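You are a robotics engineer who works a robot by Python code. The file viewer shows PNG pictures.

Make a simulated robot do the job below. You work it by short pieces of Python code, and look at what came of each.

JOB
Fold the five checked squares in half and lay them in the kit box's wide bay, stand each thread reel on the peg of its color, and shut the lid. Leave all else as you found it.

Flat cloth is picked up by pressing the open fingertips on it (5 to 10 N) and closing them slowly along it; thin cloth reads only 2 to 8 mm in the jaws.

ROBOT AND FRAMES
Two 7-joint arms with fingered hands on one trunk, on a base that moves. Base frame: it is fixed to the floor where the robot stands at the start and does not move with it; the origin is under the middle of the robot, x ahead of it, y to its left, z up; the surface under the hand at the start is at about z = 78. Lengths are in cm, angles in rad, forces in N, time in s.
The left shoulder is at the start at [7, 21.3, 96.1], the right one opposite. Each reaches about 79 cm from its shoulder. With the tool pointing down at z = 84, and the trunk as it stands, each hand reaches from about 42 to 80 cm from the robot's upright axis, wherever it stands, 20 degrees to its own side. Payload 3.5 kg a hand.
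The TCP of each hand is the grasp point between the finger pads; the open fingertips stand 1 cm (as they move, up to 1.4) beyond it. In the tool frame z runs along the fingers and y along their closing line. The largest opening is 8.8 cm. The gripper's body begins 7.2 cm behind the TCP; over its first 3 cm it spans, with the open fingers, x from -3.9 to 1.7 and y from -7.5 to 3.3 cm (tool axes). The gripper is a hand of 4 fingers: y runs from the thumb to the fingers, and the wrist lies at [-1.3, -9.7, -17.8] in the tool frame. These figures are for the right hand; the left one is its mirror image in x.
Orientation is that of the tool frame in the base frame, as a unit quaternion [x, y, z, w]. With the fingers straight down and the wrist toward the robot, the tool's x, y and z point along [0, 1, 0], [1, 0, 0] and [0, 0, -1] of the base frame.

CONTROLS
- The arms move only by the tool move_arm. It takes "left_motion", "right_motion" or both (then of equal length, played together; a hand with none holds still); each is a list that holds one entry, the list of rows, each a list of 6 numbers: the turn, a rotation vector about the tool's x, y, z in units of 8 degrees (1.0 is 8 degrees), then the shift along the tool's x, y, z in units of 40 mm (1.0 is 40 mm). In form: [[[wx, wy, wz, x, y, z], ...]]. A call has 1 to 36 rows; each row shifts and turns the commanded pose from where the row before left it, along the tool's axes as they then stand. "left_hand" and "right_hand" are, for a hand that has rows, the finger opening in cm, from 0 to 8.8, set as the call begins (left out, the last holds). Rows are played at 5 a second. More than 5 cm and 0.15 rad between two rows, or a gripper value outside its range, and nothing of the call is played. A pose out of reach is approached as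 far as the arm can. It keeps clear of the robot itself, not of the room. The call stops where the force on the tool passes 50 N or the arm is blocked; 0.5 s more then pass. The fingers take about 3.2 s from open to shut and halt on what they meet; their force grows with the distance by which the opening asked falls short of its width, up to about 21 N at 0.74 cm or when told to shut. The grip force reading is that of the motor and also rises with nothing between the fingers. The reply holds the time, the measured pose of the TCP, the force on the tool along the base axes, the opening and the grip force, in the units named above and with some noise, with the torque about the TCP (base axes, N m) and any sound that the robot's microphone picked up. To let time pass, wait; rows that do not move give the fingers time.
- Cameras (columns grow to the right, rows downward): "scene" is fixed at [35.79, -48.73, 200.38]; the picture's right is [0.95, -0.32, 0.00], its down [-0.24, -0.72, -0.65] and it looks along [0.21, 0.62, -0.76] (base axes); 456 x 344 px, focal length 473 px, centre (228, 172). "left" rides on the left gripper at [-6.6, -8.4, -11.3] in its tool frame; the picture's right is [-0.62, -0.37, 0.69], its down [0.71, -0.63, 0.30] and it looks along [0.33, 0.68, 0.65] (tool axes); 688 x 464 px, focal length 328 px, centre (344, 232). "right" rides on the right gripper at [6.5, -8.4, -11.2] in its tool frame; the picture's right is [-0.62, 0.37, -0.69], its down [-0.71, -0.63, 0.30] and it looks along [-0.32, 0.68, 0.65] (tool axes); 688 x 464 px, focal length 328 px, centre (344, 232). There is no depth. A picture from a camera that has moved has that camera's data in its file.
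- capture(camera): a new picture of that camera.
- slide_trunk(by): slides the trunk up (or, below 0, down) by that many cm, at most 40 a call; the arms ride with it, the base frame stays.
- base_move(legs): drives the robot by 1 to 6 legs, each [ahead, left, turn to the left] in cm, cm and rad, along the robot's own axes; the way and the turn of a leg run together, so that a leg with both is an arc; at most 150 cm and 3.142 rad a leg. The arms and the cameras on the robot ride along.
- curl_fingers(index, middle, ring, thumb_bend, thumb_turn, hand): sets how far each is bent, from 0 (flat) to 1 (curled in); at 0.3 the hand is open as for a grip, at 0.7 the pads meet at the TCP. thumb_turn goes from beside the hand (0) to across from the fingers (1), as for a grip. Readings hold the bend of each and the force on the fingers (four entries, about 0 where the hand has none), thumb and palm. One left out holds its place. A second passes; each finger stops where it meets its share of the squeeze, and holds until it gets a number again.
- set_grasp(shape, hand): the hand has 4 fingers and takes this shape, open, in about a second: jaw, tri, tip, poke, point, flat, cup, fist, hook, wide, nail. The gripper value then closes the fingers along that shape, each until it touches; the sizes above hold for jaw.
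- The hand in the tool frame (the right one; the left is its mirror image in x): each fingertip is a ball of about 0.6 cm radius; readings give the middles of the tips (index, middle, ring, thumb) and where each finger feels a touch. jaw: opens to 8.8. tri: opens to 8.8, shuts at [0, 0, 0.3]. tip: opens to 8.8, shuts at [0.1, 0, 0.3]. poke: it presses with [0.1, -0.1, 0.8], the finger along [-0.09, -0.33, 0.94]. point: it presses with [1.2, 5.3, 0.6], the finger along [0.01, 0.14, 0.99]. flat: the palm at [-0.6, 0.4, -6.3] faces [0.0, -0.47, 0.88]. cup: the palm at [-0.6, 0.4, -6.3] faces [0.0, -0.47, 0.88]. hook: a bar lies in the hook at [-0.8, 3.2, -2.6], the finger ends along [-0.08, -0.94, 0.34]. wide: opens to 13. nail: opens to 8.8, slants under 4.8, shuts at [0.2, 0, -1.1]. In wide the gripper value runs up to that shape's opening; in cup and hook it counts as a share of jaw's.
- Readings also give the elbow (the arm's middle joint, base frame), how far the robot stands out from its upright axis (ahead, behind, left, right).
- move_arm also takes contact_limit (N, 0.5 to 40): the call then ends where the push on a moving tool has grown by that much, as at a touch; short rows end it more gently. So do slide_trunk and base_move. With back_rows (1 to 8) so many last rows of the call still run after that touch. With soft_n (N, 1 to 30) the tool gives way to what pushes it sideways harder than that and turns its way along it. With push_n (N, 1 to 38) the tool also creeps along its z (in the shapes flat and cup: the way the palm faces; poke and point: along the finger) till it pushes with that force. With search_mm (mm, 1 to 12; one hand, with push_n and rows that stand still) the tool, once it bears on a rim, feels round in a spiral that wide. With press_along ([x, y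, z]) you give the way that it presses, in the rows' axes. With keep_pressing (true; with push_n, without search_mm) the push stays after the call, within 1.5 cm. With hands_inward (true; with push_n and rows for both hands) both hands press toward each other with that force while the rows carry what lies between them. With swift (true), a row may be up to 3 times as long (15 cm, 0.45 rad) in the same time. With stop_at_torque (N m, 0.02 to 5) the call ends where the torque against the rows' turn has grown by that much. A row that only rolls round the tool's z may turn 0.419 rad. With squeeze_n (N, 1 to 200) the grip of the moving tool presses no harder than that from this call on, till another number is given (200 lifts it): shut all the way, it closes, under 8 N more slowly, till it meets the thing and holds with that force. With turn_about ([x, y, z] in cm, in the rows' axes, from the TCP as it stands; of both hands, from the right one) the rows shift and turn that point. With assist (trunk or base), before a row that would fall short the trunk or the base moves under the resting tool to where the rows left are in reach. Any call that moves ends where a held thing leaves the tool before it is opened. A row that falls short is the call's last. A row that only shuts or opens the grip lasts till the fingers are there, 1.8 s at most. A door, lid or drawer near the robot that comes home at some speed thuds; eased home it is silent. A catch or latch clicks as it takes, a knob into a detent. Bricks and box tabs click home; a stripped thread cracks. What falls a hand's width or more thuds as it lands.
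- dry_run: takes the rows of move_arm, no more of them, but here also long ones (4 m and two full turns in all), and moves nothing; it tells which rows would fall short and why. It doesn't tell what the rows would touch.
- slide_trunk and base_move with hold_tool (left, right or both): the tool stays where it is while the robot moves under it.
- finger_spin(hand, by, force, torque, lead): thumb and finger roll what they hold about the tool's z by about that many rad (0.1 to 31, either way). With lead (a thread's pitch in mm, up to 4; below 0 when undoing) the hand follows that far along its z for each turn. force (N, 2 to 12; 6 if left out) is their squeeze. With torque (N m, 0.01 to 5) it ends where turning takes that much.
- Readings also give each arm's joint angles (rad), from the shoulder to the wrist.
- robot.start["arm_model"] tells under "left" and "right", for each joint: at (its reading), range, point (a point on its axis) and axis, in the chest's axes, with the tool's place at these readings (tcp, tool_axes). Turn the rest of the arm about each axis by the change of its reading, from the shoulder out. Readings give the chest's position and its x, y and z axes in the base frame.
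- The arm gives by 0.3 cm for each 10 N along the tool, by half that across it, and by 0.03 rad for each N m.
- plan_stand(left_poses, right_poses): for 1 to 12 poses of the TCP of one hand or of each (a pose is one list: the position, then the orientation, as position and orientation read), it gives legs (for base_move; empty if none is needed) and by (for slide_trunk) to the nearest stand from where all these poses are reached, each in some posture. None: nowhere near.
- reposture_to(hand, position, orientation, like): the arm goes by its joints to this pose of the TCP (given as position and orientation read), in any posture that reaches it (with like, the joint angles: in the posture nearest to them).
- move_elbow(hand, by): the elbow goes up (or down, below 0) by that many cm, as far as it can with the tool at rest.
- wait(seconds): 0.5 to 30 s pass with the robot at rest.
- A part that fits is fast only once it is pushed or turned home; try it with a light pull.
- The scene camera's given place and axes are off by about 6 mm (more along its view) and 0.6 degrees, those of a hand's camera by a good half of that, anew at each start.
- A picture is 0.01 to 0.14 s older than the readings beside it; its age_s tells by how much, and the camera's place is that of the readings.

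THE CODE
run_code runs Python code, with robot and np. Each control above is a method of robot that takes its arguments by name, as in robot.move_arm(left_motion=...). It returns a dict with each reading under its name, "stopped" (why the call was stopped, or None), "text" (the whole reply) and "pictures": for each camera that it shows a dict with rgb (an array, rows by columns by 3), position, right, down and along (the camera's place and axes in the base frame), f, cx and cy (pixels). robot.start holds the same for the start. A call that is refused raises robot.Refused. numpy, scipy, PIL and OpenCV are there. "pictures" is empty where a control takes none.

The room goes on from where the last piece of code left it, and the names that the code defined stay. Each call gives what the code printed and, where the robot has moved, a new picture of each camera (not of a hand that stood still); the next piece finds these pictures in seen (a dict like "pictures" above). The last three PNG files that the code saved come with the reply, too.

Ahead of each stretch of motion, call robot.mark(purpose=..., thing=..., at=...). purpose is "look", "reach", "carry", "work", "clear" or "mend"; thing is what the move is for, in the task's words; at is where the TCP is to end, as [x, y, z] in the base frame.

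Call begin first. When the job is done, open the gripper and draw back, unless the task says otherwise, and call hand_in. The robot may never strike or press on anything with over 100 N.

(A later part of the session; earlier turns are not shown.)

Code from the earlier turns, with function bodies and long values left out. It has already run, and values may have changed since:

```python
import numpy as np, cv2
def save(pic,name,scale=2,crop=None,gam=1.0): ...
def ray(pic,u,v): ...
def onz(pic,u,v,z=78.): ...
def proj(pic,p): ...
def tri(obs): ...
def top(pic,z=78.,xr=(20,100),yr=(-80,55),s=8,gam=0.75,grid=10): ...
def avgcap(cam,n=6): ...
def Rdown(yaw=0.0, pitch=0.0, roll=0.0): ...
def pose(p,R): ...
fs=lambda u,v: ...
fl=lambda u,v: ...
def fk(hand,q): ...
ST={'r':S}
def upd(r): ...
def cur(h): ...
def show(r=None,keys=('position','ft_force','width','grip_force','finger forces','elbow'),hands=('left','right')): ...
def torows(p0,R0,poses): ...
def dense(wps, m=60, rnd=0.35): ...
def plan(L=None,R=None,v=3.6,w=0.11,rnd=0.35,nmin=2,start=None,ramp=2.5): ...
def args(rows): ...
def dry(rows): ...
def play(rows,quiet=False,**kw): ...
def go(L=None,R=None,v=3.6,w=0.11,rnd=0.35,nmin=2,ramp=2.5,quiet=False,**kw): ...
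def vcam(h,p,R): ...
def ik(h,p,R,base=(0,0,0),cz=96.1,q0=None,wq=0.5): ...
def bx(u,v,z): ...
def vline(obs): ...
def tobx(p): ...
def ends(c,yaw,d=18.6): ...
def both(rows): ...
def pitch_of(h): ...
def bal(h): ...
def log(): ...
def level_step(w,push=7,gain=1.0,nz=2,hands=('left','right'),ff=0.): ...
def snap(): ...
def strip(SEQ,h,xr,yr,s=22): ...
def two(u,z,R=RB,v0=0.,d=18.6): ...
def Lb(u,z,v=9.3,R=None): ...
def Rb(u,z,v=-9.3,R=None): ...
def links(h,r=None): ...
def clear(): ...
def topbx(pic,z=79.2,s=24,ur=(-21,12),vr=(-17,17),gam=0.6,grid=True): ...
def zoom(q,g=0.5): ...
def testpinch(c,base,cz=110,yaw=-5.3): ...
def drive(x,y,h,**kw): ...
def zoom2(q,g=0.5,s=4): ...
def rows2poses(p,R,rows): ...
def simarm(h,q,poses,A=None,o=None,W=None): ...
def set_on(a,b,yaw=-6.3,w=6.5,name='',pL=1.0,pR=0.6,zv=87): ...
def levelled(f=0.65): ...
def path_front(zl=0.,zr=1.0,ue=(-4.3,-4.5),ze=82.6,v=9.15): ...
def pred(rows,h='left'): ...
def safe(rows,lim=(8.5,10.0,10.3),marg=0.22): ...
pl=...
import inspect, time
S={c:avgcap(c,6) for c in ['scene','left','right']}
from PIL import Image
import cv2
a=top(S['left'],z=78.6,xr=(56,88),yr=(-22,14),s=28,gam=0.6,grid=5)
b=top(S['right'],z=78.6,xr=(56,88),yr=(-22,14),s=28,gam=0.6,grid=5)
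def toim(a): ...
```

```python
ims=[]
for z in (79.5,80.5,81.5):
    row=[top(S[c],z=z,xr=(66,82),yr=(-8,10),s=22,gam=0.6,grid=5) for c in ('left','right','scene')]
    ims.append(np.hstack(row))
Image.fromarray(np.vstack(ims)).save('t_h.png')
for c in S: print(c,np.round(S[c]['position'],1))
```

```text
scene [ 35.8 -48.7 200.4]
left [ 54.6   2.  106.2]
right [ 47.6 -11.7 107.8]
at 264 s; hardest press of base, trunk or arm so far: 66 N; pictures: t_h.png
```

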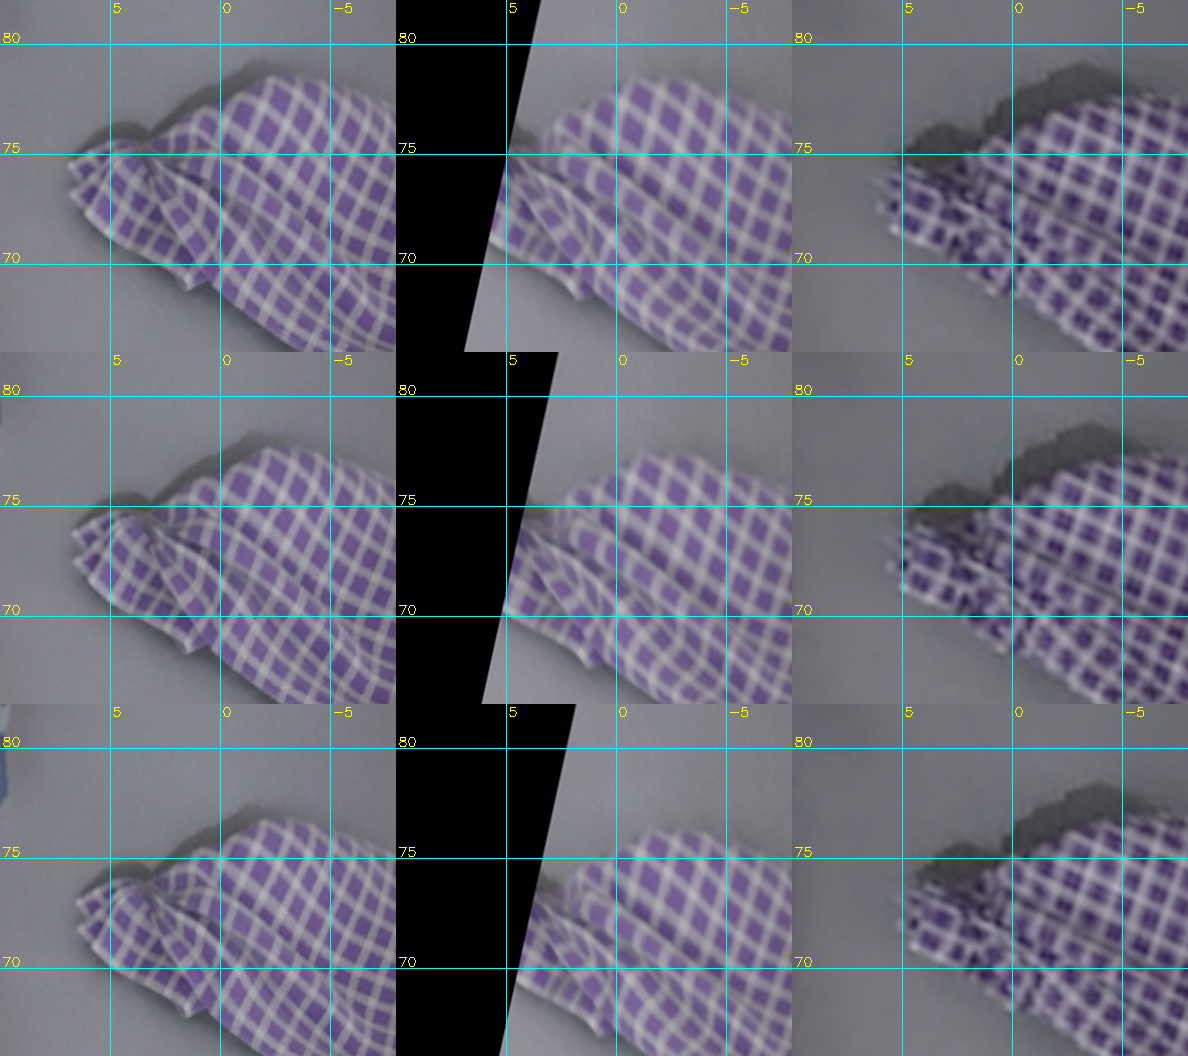

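```python
robot.mark(purpose='mend',thing='purple checked square (spread its bunched end)',at=[72.7,1.1,79.8])
r=upd(robot.set_grasp(shape='wide',hand='left'))
print(r['text'][:1500])
Rw=Rdown(-39,1.0)
rows=plan(L=[(np.array([71.5,2,88.]),Rw),(np.array([72.7,1.1,84.5]),Rw)],v=2.0,w=0.08)
print(len(rows['left']) if isinstance(rows,dict) and 'left' in rows else type(rows))
```

```text
clock: 265.1
left_position: [63.98, 6.99, 95.03]
left_orientation: [0.767, 0.642, 0.001, -0.002]
left_ft_force: [-0.1, -0.3, 0.2]
left_moment: [0.03, 0.02, 0.02]
left_width: 12.74
left_grip_force: 0.0
left_shape: wide
left_bend: [0.14, 0.17, 0.15, 0.0, 1.0]
left_finger forces: [0.2, 0.0, 0.0, 0.0, 0.1, 0.1]
left_fingertips: [[-0.47, 6.84, -1.13], [0.97, 6.86, -0.89], [2.29, 6.77, -1.18], [0.02, -6.93, -1.17]]
left_joint angles: [2.681, 0.225, -0.002, 2.037, 0.049, 0.002, -0.276]
left_elbow: [34.5, 13.49, 134.59]
right_position: [54.98, -18.1, 96.01]
right_orientation: [0.705, 0.708, -0.03, -0.031]
right_ft_force: [-0.2, -0.4, -0.2]
right_moment: [0.05, -0.03, 0.02]
right_width: 2.78
right_grip_force: 0.0
right_shape: jaw
right_bend: [0.57, 0.57, 0.57, 0.58, 1.0]
right_finger forces: [0.0, 0.0, 0.0, 0.0, 0.0, 0.0]
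right_fingertips: [[0.56, 1.91, 0.45], [-0.95, 2.0, 0.24], [-2.25, 2.0, 0.08], [0.04, -2.14, 0.23]]
right_joint angles: [2.278, 0.22, 1.192, 2.007, 1.148, 0.024, 0.11]
right_elbow: [37.6, -39.91, 128.39]
trunk travel left (down, up): [-66.5, 17.5]
robot x, y, heading: [10.02, -12.43, -0.082]
stands out: [60.0, 26.0, 34.0, 32.0]
chest position: [10.16, -12.3, 110.1]
chest axes: [[0.9963, -0.0861, -0.0031], [0.0861, 0.9963, -0.0006], [0.0031, 0.0004, 1.0]]
hardest press of base, trunk or arm so far: 66 N
stops so far: 2
11
at 265 s; hardest press of base, trunk or arm so far: 66 N; pictures: scene, left
```

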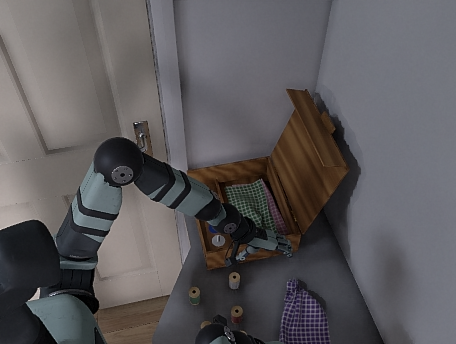

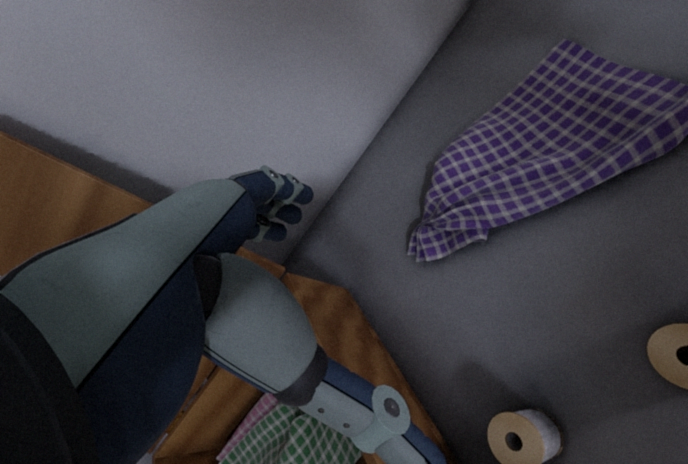

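```python
rows=plan(L=[(np.array([71.5,2,88.]),Rw),(np.array([72.7,1.1,84.0]),Rw)],v=1.7,w=0.06)
r=play(rows,left_hand=5.0)
print(r['left_fingertips'])
q=avgcap('left',4); save(q,'a_left.png',2,gam=0.6)
```

```text
t 268.1 stopped: None | base [10.02, -12.43, -0.082] chest z 110.11 out [67.0, 26.0, 34.0, 32.0]
  left {'position': [72.73, 1.04, 84.02], 'ft_force': [-0.1, -0.3, 0.3], 'width': 4.86, 'grip_force': 0.0, 'finger forces': [0.0, 0.1, 0.1, 0.0, 0.1, 0.0], 'elbow': [45.11, 12.89, 122.58]}
  right {'position': [54.99, -18.1, 96.01], 'ft_force': [-0.1, -0.5, -0.1], 'width': 2.78, 'grip_force': 0.1, 'finger forces': [0.0, 0.1, 0.1, 0.0, 0.0, 0.1], 'elbow': [37.6, -39.91, 128.39]}
  >> ["left joints allow a turn about the tool's z of: [1.222, -2.094]", 'hardest press of base, trunk or arm so far: 66 N', 'stops so far: 2']
[[-0.59, 2.99, 0.33], [0.9, 3.13, 0.33], [2.27, 3.24, 0.01], [0.03, -3.21, 0.19]]
at 268 s; hardest press of base, trunk or arm so far: 66 N; pictures: scene, left, a_left.png
```

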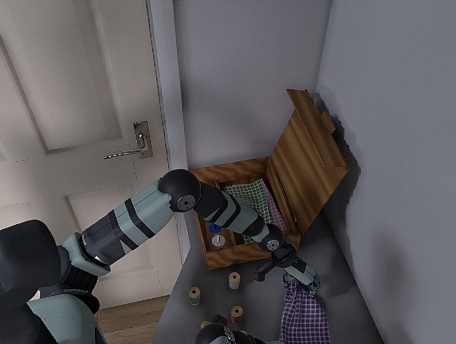

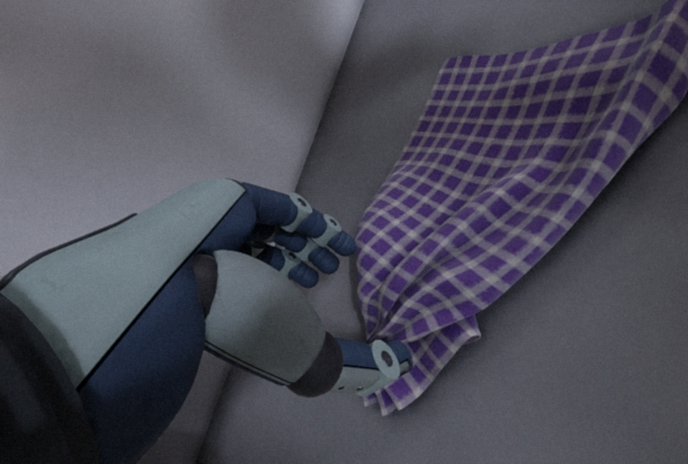

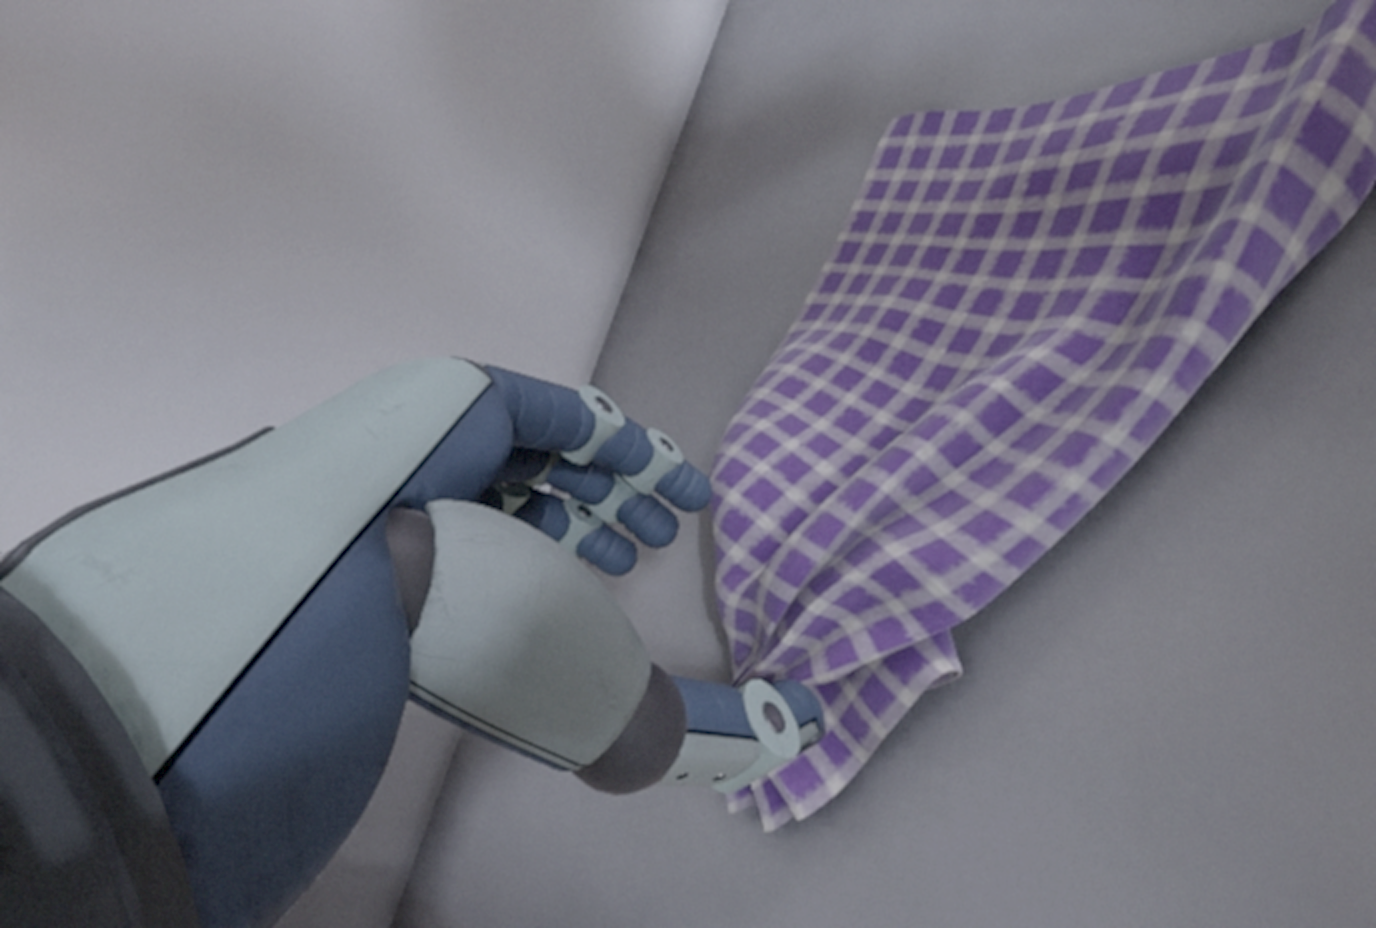

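```python
def tipsw(h,r=None):
    r=r or ST['r']
    from scipy.spatial.transform import Rotation as Rot
    R=Rot.from_quat(r[h+'_orientation']).as_matrix(); p=np.array(r[h+'_position'])
    return np.array([p+R@np.array(t) for t in r[h+'_fingertips']])
T=tipsw('left'); print(np.round(T,2))
def drawpts(q,pts,name,scale=2,gam=0.6,crop=None):
    im=np.asarray(q['rgb']).astype(np.float32)
    im=(255*(im/255.)**gam).astype(np.uint8)
    im=cv2.resize(im,None,fx=scale,fy=scale,interpolation=cv2.INTER_CUBIC)
    for p,c in pts:
        u,v=proj(q,np.array(p,float))
        cv2.circle(im,(int(u*scale),int(v*scale)),4,c,-1)
    if crop: im=im[crop[1]*scale:crop[3]*scale,crop[0]*scale:crop[2]*scale]
    Image.fromarray(im).save(name)
pts=[]
for t in T:
    for z,c in ((82,(255,0,0)),(81,(255,160,0)),(80,(255,255,0)),(79,(0,255,0)),(78,(0,255,255))):
        pts.append(([t[0],t[1],z],c))
drawpts(q,pts,'a_left.png',4,crop=(280,150,560,440))
print('corner',tri([(q,480.5,337),(S['left'],487,239.5)]))
print('knot',tri([(q,372,340),(S['left'],426,224)]))
print('tip3',tri([(q,400,410),(S['left'],426.5,260.5)]))
```

```text
[[74.68 -1.31 83.75]
 [75.73 -0.24 83.75]
 [76.68  0.76 84.07]
 [70.26  3.08 83.76]]
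corner (array([68.94,  1.5 , 79.26]), array([0.01, 0.01]))
knot (array([74.97,  3.4 , 79.51]), array([0.07, 0.07]))
tip3 (array([72.62,  6.28, 78.97]), array([0.07, 0.07]))
at 268 s; hardest press of base, trunk or arm so far: 66 N; pictures: a_left.png
```

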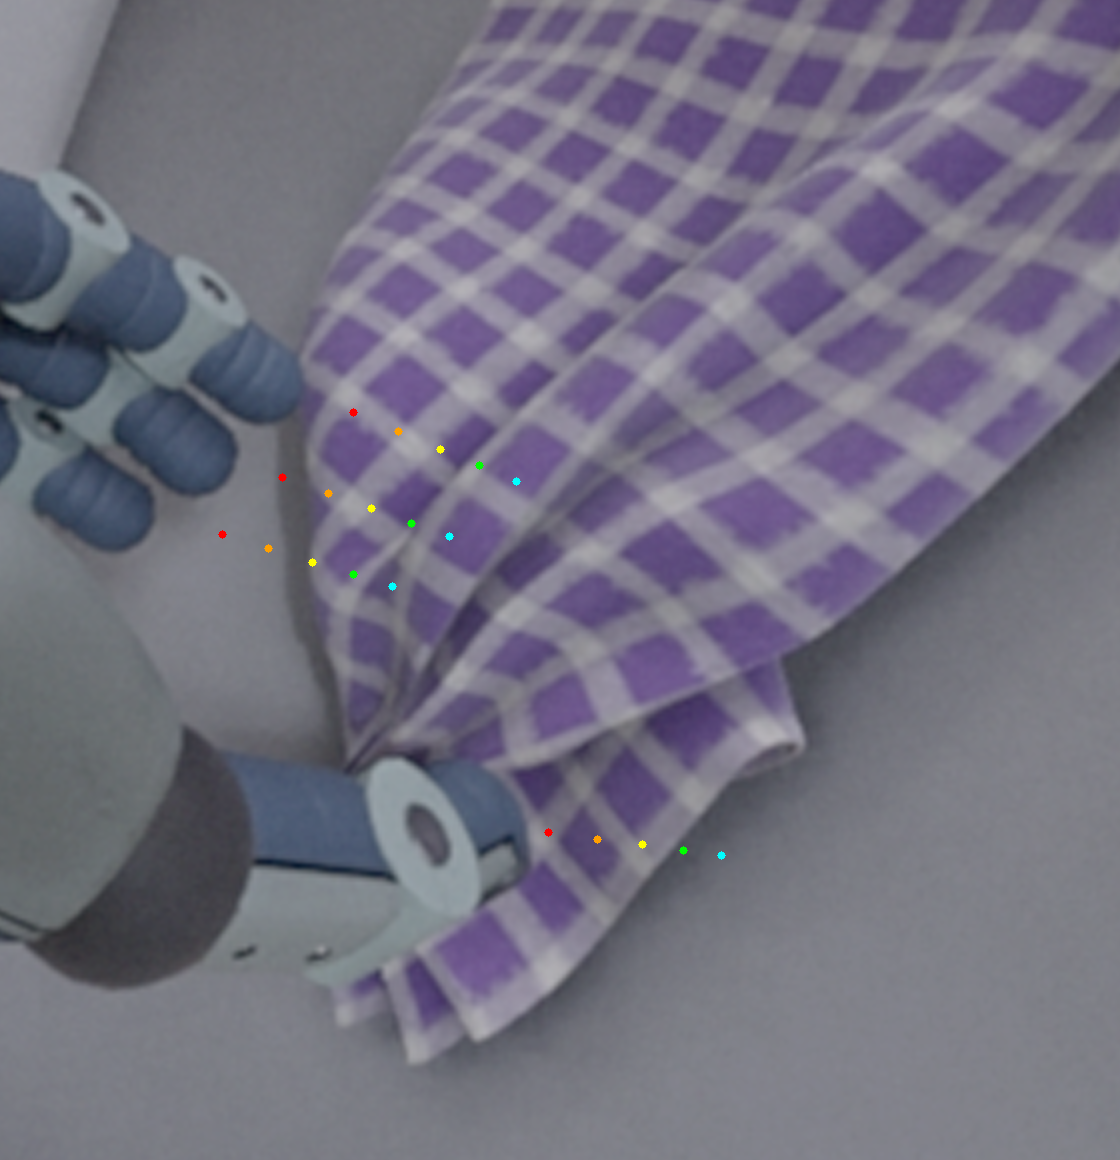

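```python
r=go(L=[(np.array([73.45,0.85,82.0]),Rw),(np.array([73.45,0.85,79.0]),Rw)],v=0.8,contact_limit=5)
r=upd(robot.move_arm(left_motion=[[[0]*6]*5],push_n=12)); show(r)
q=avgcap('left',3); save(q,'a_left.png',2,gam=0.6)
```

```text
t 271.1 stopped: stopped in row 9 (left hand): the force on the tool changed by as much as was asked; the commanded pose now lies on the row's line, as far along as the tool got | base [10.02, -12.43, -0.082] chest z 110.1 out [68.0, 26.0, 34.0, 32.0]
  left {'position': [73.39, 0.83, 79.41], 'ft_force': [-0.4, -0.3, 1.9], 'width': 5.15, 'grip_force': 0.0, 'finger forces': [0.1, 0.0, 0.0, 0.0, 0.0, 0.0], 'elbow': [46.69, 12.32, 118.82]}
  right {'position': [54.95, -18.11, 96.01], 'ft_force': [-0.6, -0.1, 0.0], 'width': 2.78, 'grip_force': 0.1, 'finger forces': [0.0, 0.1, 0.0, 0.1, 0.0, 0.1], 'elbow': [37.6, -39.91, 128.39]}
  >> ["left joints allow a turn about the tool's z of: [1.047, -1.92]", 'hardest press of base, trunk or arm so far: 66 N', 'stops so far: 2', "stopped in row 9 (left hand): the force on the tool changed by as much as was asked; the commanded pose now lies on the row's line, as far along as the tool got"]
t 272.6 stopped: None | base [10.02, -12.43, -0.082] chest z 110.11 out [68.0, 26.0, 33.0, 32.0]
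  left {'position': [73.52, 0.79, 79.34], 'ft_force': [-1.6, -0.2, 12.8], 'width': 4.99, 'grip_force': 0.1, 'finger forces': [0.0, 0.1, 0.1, 0.0, 0.0, 0.0], 'elbow': [46.8, 12.2, 118.49]}
  right {'position': [54.87, -18.17, 96.06], 'ft_force': [-0.8, -0.1, 0.0], 'width': 2.78, 'grip_force': 0.1, 'finger forces': [0.0, 0.0, 0.0, 0.1, 0.0, 0.0], 'elbow': [37.61, -39.89, 128.29]}
  >> ["left joints allow a turn about the tool's z of: [0.873, -1.92]", 'hardest press of base, trunk or arm so far: 66 N', 'stops so far: 2']
at 273 s; hardest press of base, trunk or arm so far: 66 N; pictures: scene, left, a_left.png
```

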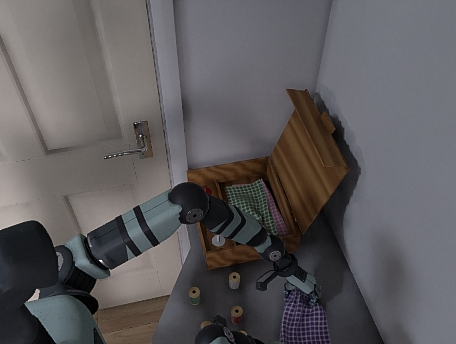

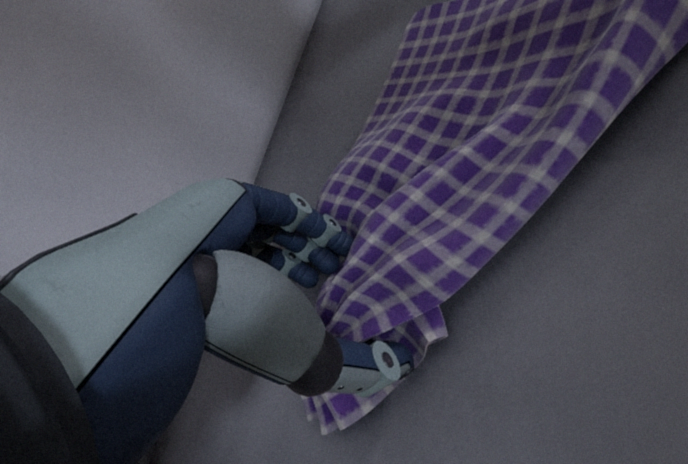

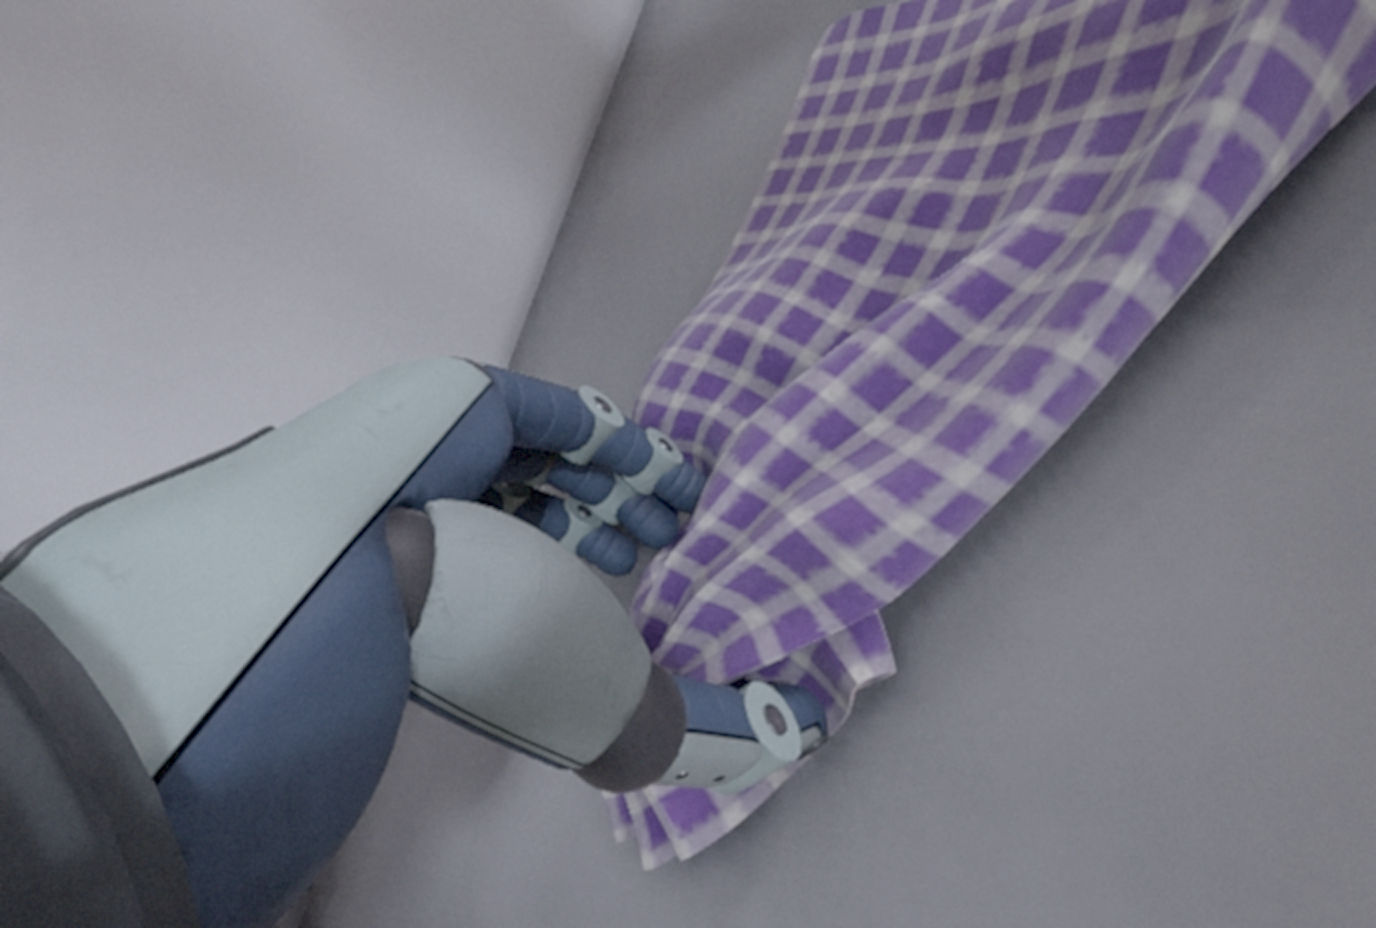

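```python
print(bal('left'), r['left_moment'])
r=upd(robot.move_arm(left_motion=[[[0]*6]*10],left_hand=9.5,push_n=12)); show(r); print(bal('left'),r['left_fingertips'])
q=avgcap('left',3); save(q,'a_left.png',2,gam=0.6)
```

```text
(np.float64(-2.632458630260693), np.float64(12.822606586890398)) [0.24, 0.25, 0.07]
t 275.7 stopped: None | base [10.02, -12.43, -0.082] chest z 110.11 out [68.0, 26.0, 34.0, 32.0]
  left {'position': [73.61, 0.76, 79.19], 'ft_force': [-2.4, 1.2, 13.4], 'width': 8.22, 'grip_force': 1.7, 'finger forces': [0.1, 2.0, 0.1, 0.0, 3.9, 0.0], 'elbow': [46.92, 12.31, 118.3]}
  right {'position': [54.87, -18.14, 96.07], 'ft_force': [-0.5, -0.1, 0.1], 'width': 2.78, 'grip_force': 0.1, 'finger forces': [0.0, 0.0, 0.0, 0.0, 0.1, 0.0], 'elbow': [37.71, -39.9, 128.31]}
  >> ["left joints allow a turn about the tool's z of: [0.873, -1.92]", 'hardest press of base, trunk or arm so far: 66 N', 'stops so far: 2']
(np.float64(1.8285172998012098), np.float64(13.477216499275901)) [[-0.51, 4.48, 0.38], [0.97, 4.78, 0.28], [2.32, 4.27, 0.0], [-0.05, -4.55, 0.34]]
at 276 s; hardest press of base, trunk or arm so far: 66 N; pictures: scene, left, a_left.png
```

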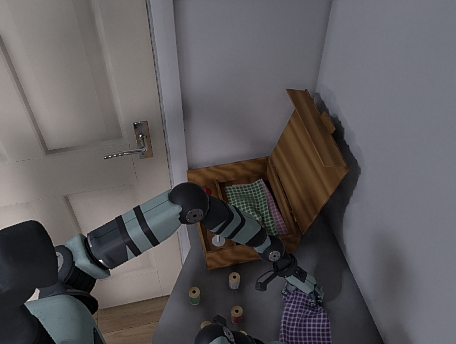

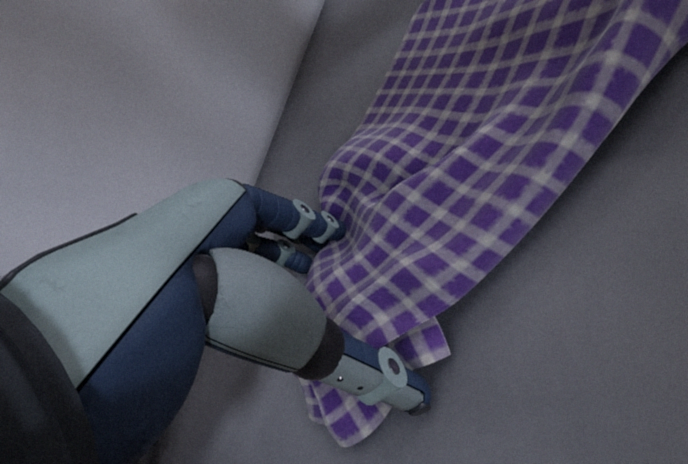

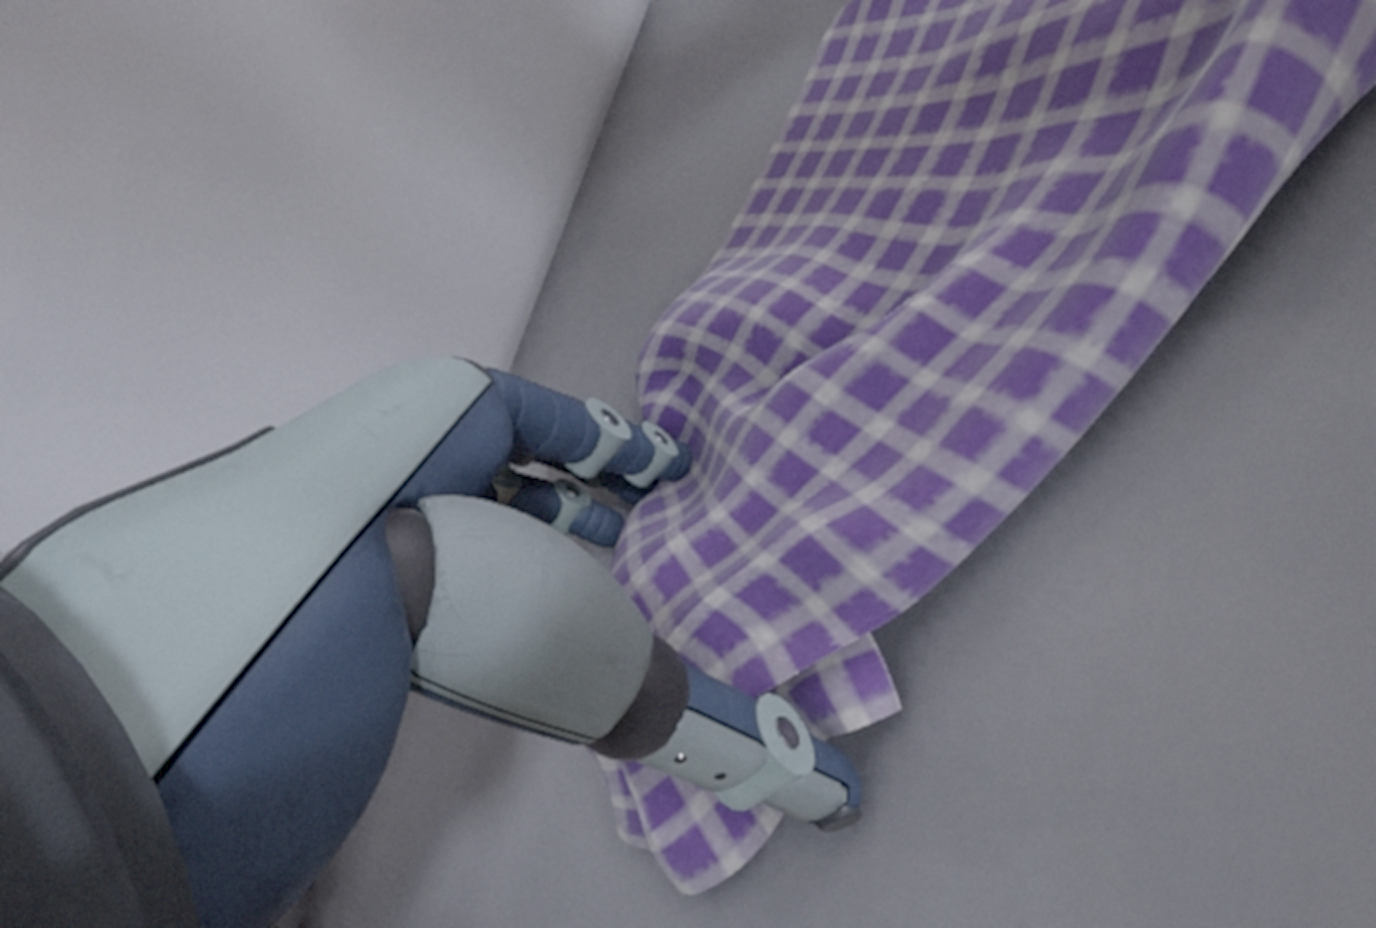

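```python
r=go(L=[(np.array([73.4,1.0,82.5]),Rw),(np.array([71.5,5.5,87.5]),Rdown(-25,1))],v=1.6,left_hand=6.0)
q=avgcap('left',4); save(q,'a_left.png',2,gam=0.6)
q2=avgcap('right',4); save(q2,'a_right.png',4,crop=(60,0,340,230),gam=0.6)
Image.fromarray(top(q,z=79.3,xr=(60,84),yr=(-20,12),s=30,gam=0.6,grid=5)).save('t_l.png')
```

```text
t 278.1 stopped: stopped in row 9 (left hand): the held thing left the tool; the commanded pose is now the measured one | base [10.02, -12.43, -0.082] chest z 110.08 out [65.0, 26.0, 35.0, 32.0]
  left {'position': [71.41, 5.56, 86.8], 'ft_force': [0.0, -0.4, 0.3], 'width': 2.72, 'grip_force': 0.0, 'finger forces': [0.1, 0.0, 0.0, 0.0, 0.0, 0.0], 'elbow': [42.9, 14.2, 126.22]}
  right {'position': [54.96, -18.09, 96.02], 'ft_force': [-0.4, -0.4, 0.2], 'width': 2.78, 'grip_force': 0.0, 'finger forces': [0.1, 0.0, 0.1, 0.0, 0.1, 0.0], 'elbow': [37.6, -39.9, 128.42]}
  >> ["left joints allow a turn about the tool's z of: [1.571, -2.443]", 'hardest press of base, trunk or arm so far: 66 N', 'stops so far: 2', 'stopped in row 9 (left hand): the held thing left the tool; the commanded pose is now the measured one']
at 279 s; hardest press of base, trunk or arm so far: 66 N; pictures: scene, left, a_left.png, a_right.png, t_l.png
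```

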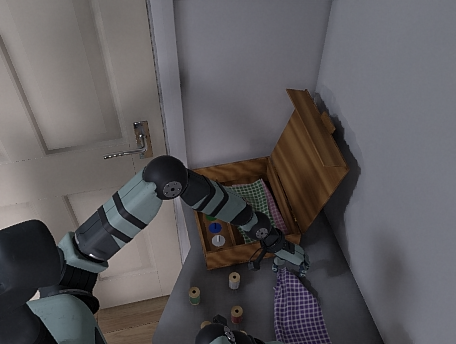

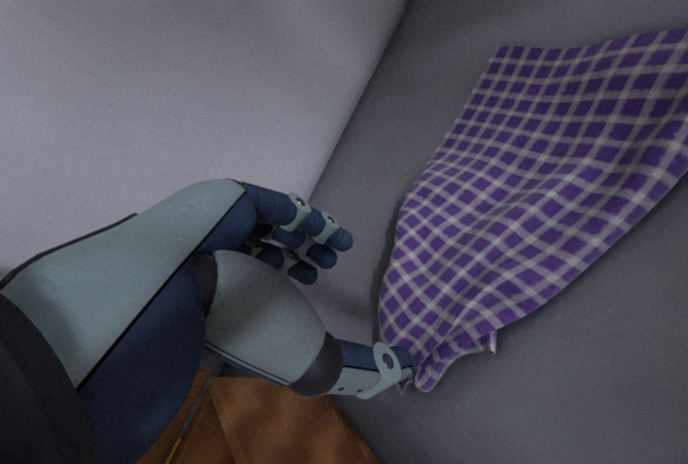

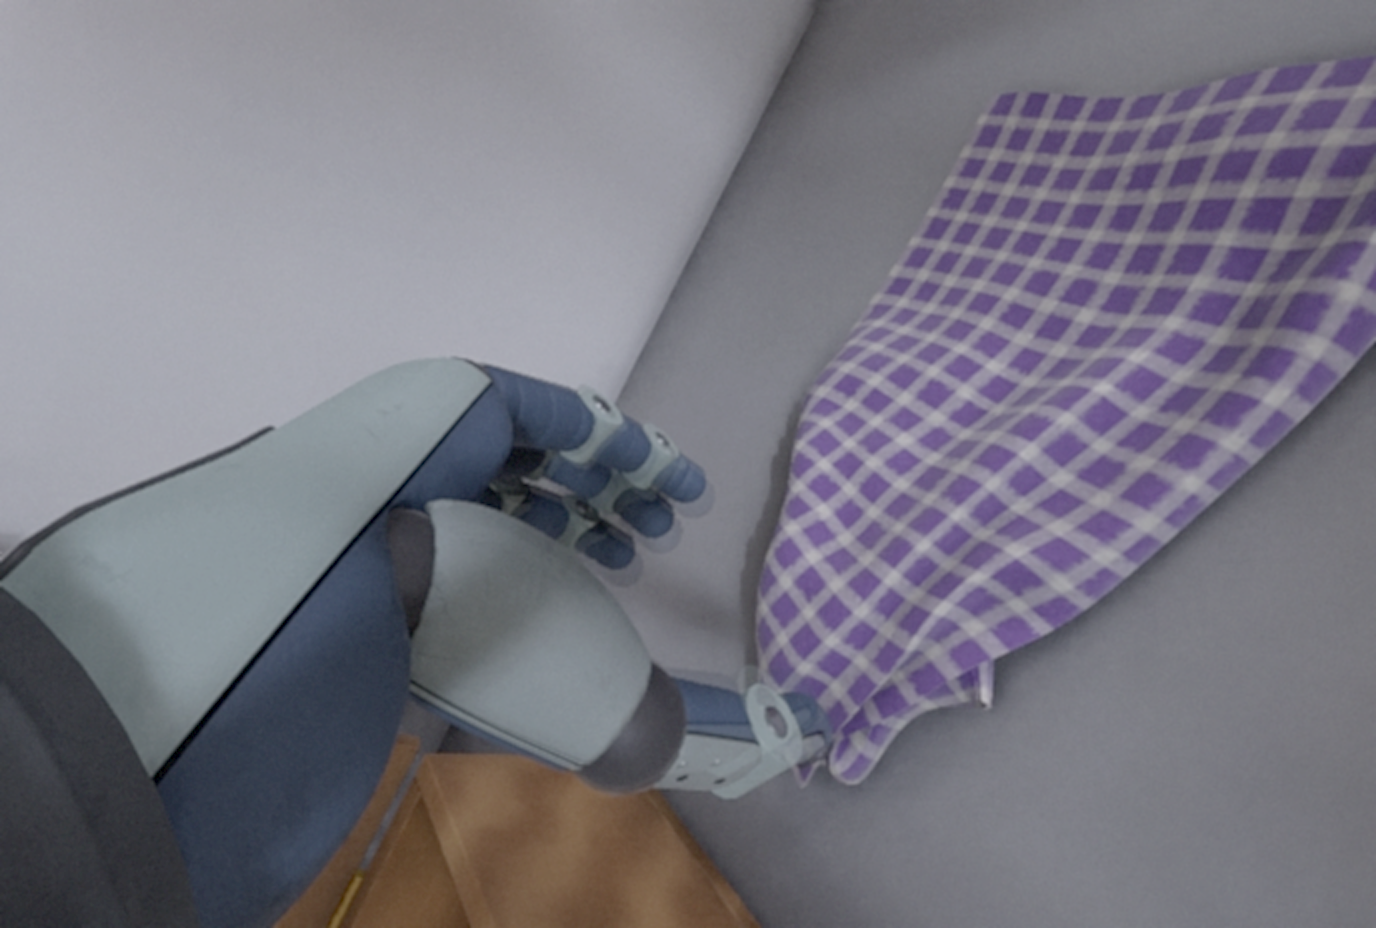

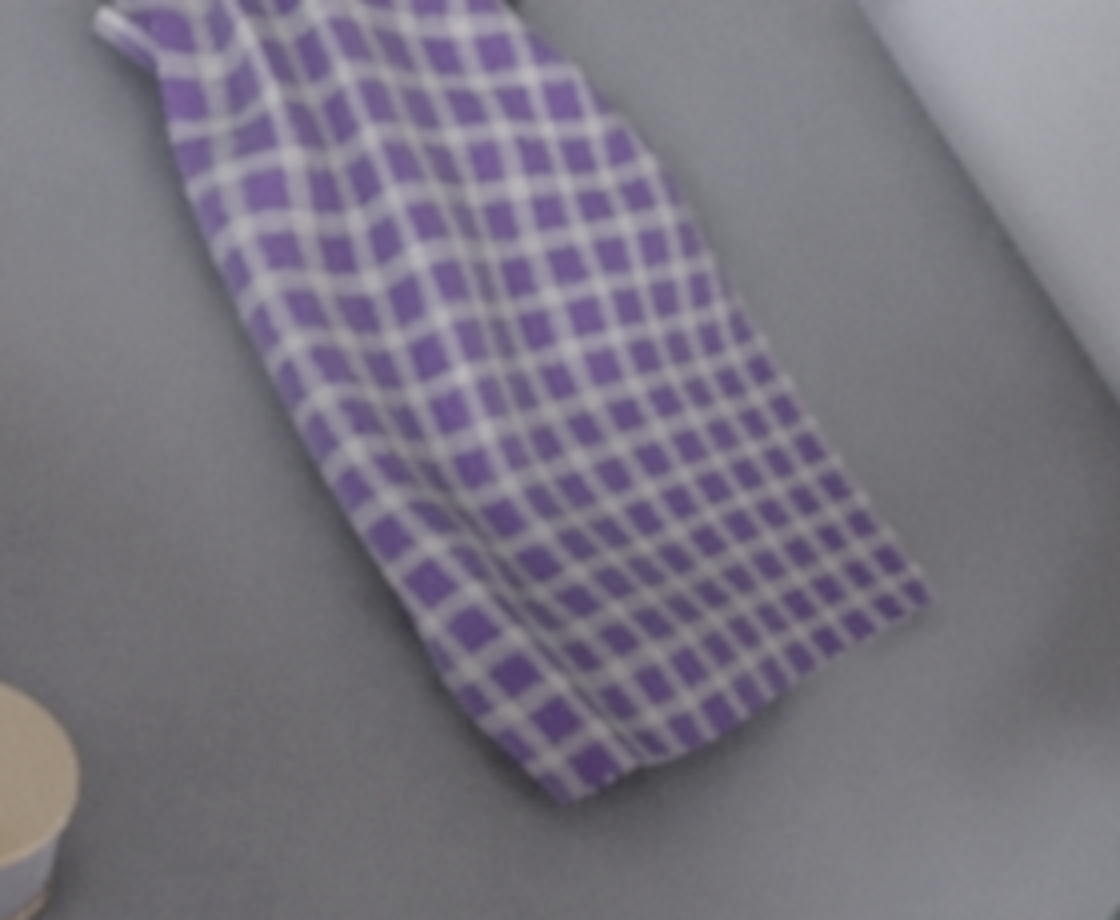

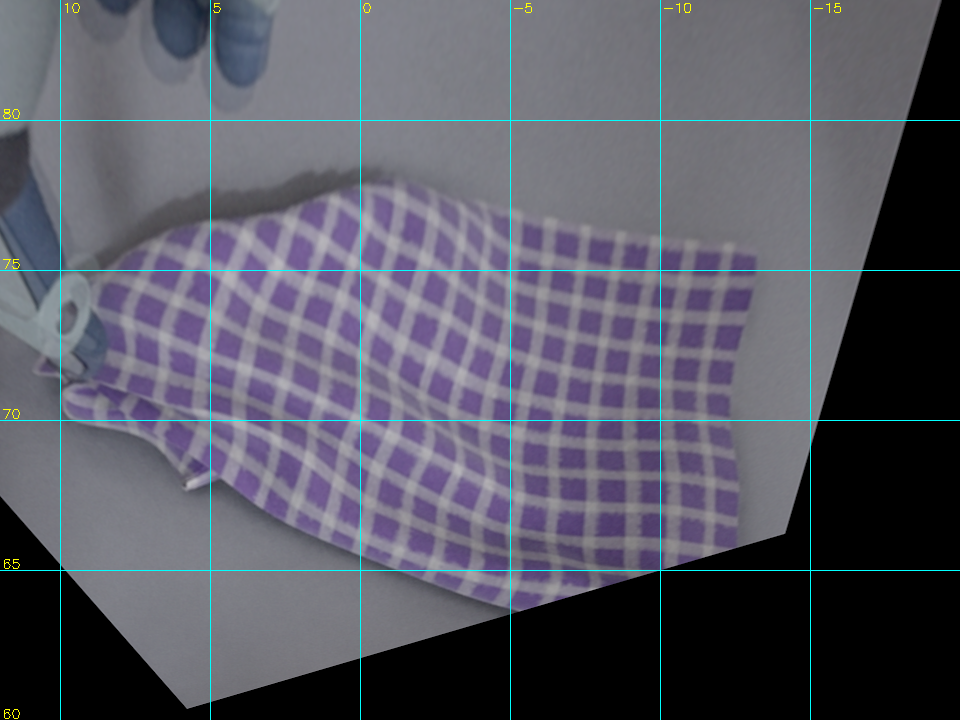

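```python
S={c:avgcap(c,6) for c in ['scene','left','right']}
save(S['left'],'a_left.png',5,crop=(320,220,560,440),gam=0.55)
save(S['scene'],'a_scene.png',8,crop=(240,230,350,344),gam=0.6)
```

```text
at 279 s; hardest press of base, trunk or arm so far: 66 N; pictures: a_left.png, a_scene.png
```

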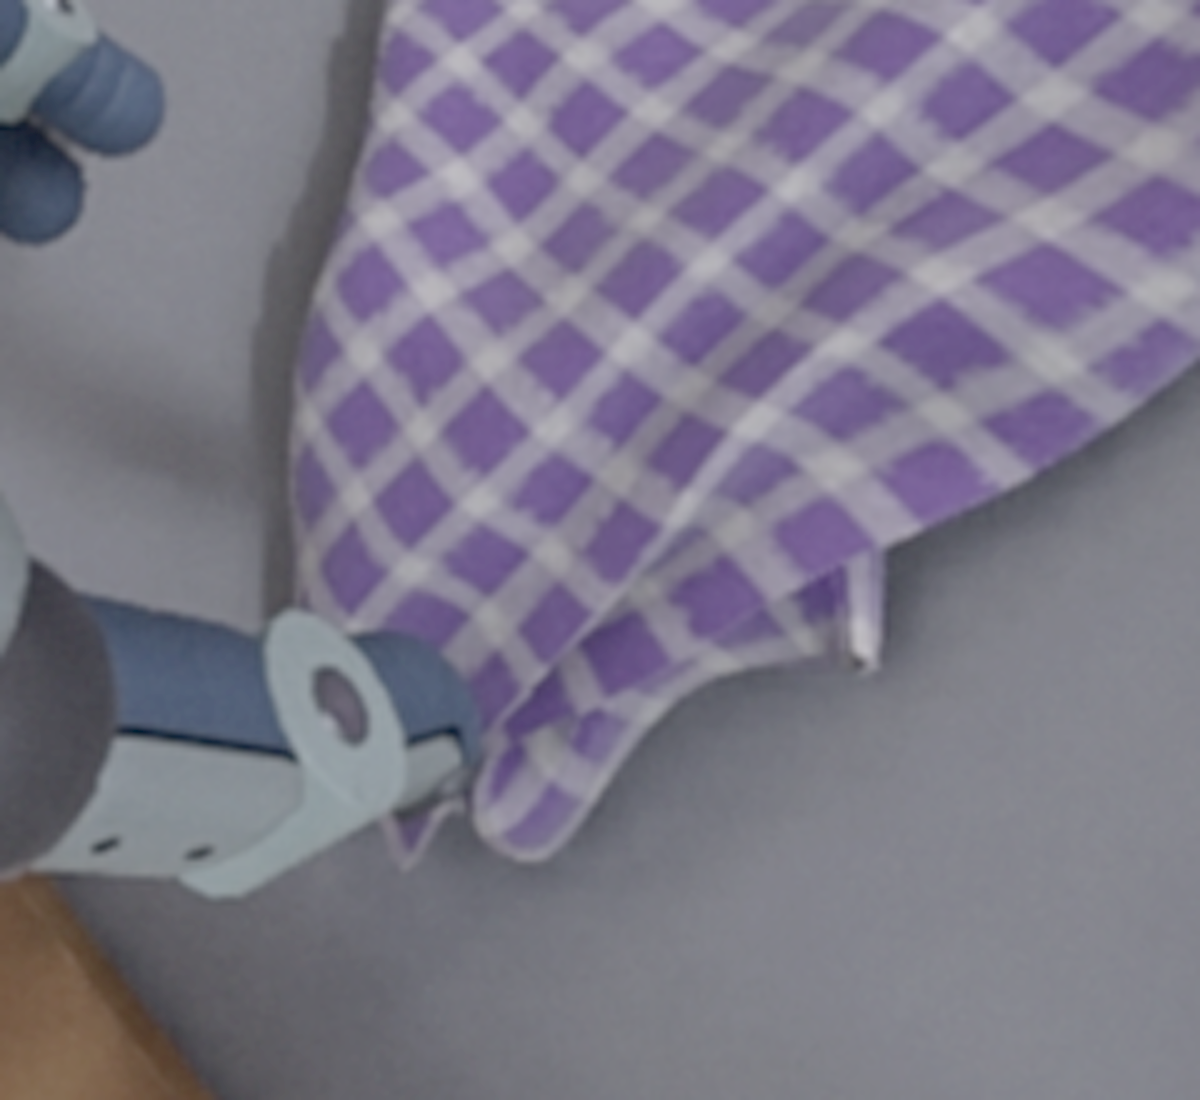

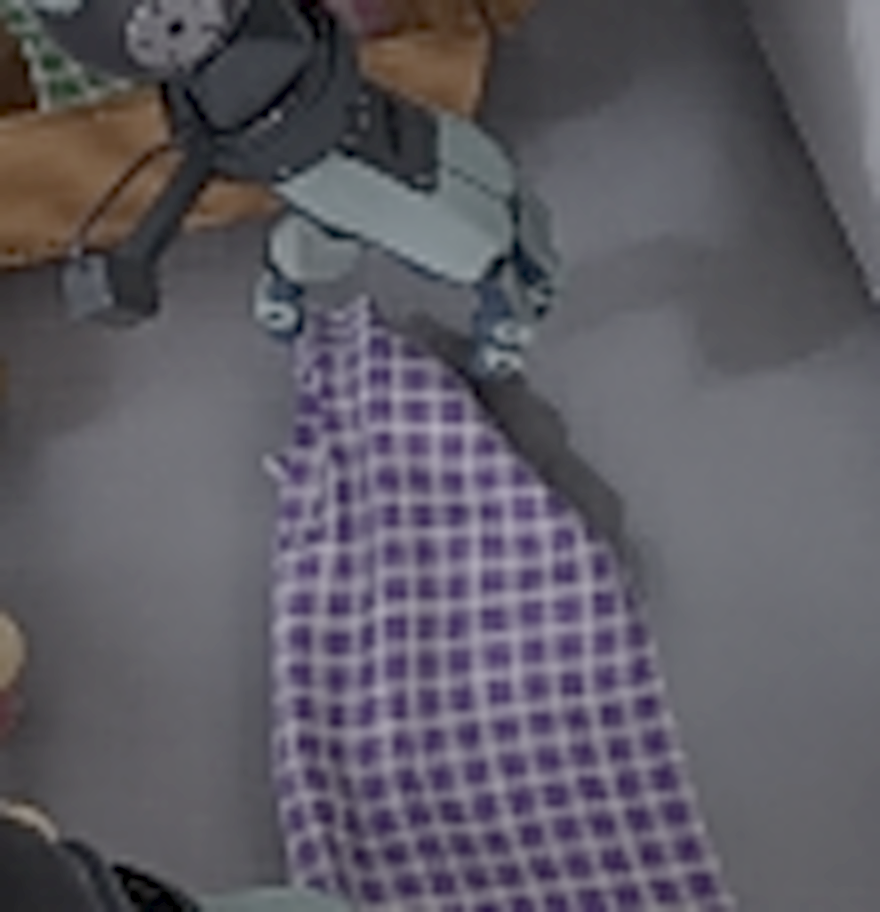

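```python
a=top(S['left'],z=78.3,xr=(60,82),yr=(-18,2),s=30,gam=0.6,grid=2)
b=top(S['right'],z=78.3,xr=(60,82),yr=(-18,2),s=30,gam=0.6,grid=2)
Image.fromarray(np.hstack([a,b])).save('t_l.png')
```

```text
at 279 s; hardest press of base, trunk or arm so far: 66 N; pictures: t_l.png
```

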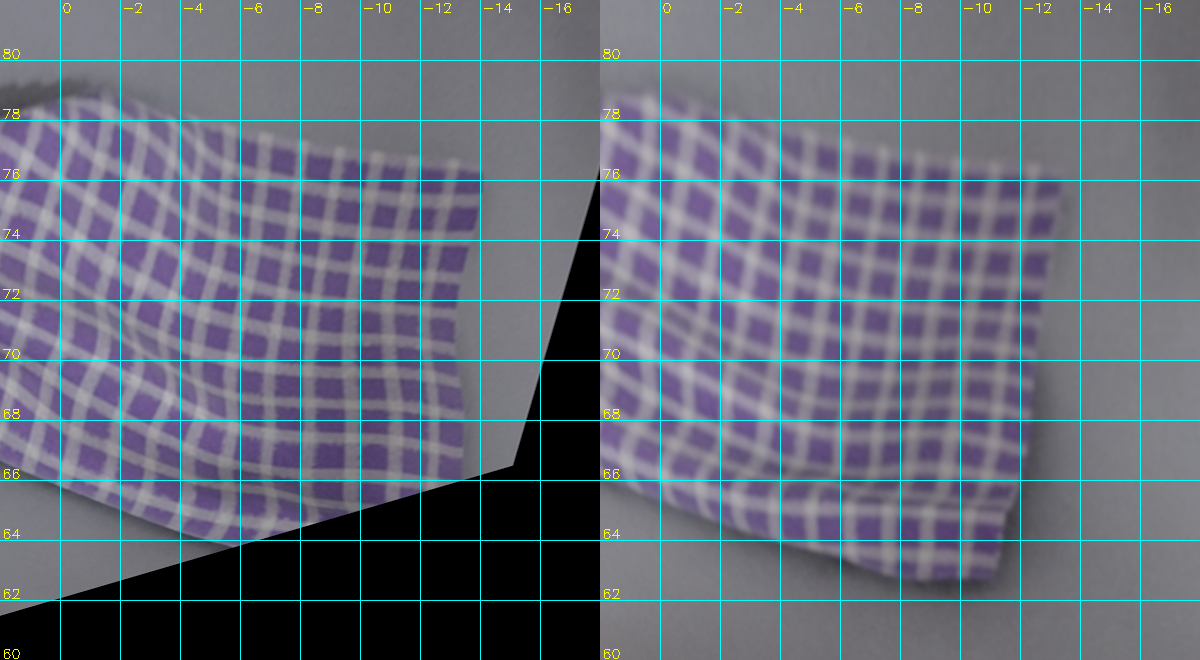

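```python
robot.mark(purpose='mend',thing='purple checked square (pinch its far right corner)',at=[73.6,-10.3,79.3])
RR=Rdown(-8,0.6)
rows=plan(L=[([67,9,92],Rdown(-20,1)),([66,10,94],Rdown(-18,1)),([66,10,94],Rdown(-18,1))],R=[([71,-11.5,87],RR),([73.6,-10.3,83.5],RR),([73.6,-10.3,80.6],RR)],v=3.0)
if safe(rows):
    r=play(rows,right_hand=3.7)
    q=avgcap('right',3); T=tipsw('right'); print(np.round(T,2))
    drawpts(q,[([t[0],t[1],78.3],(255,255,0)) for t in T],'a_right.png',2)
```

```text
pred max v [-17.9 -17.6 -18.4] end q [ 2.61  0.33 -0.09  1.92 -0.09 -0.07 -0.52] least margin 0.36 at j1
t 281.6 stopped: None | base [10.02, -12.43, -0.082] chest z 110.08 out [69.0, 26.0, 37.0, 28.0]
  left {'position': [66.03, 10.03, 94.01], 'ft_force': [0.0, -0.5, 0.2], 'width': 5.98, 'grip_force': 0.0, 'finger forces': [0.0, 0.0, 0.1, 0.0, 0.1, 0.0], 'elbow': [35.8, 16.69, 132.8]}
  right {'position': [73.7, -10.23, 80.63], 'ft_force': [-0.3, -0.1, 0.3], 'width': 3.58, 'grip_force': 0.0, 'finger forces': [0.0, 0.0, 0.0, 0.1, 0.1, 0.0], 'elbow': [42.6, -23.29, 111.07]}
  >> ["left joints allow a turn about the tool's z of: [3.665, -4.538]", "right joints allow a turn about the tool's z of: [0.0, -1.222]", 'hardest press of base, trunk or arm so far: 66 N', 'stops so far: 2']
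[[ 76.21 -10.08  80.33]
 [ 76.   -11.43  80.36]
 [ 75.81 -12.86  80.57]
 [ 71.23  -9.85  80.4 ]]
at 282 s; hardest press of base, trunk or arm so far: 66 N; pictures: scene, right, left, a_right.png
```

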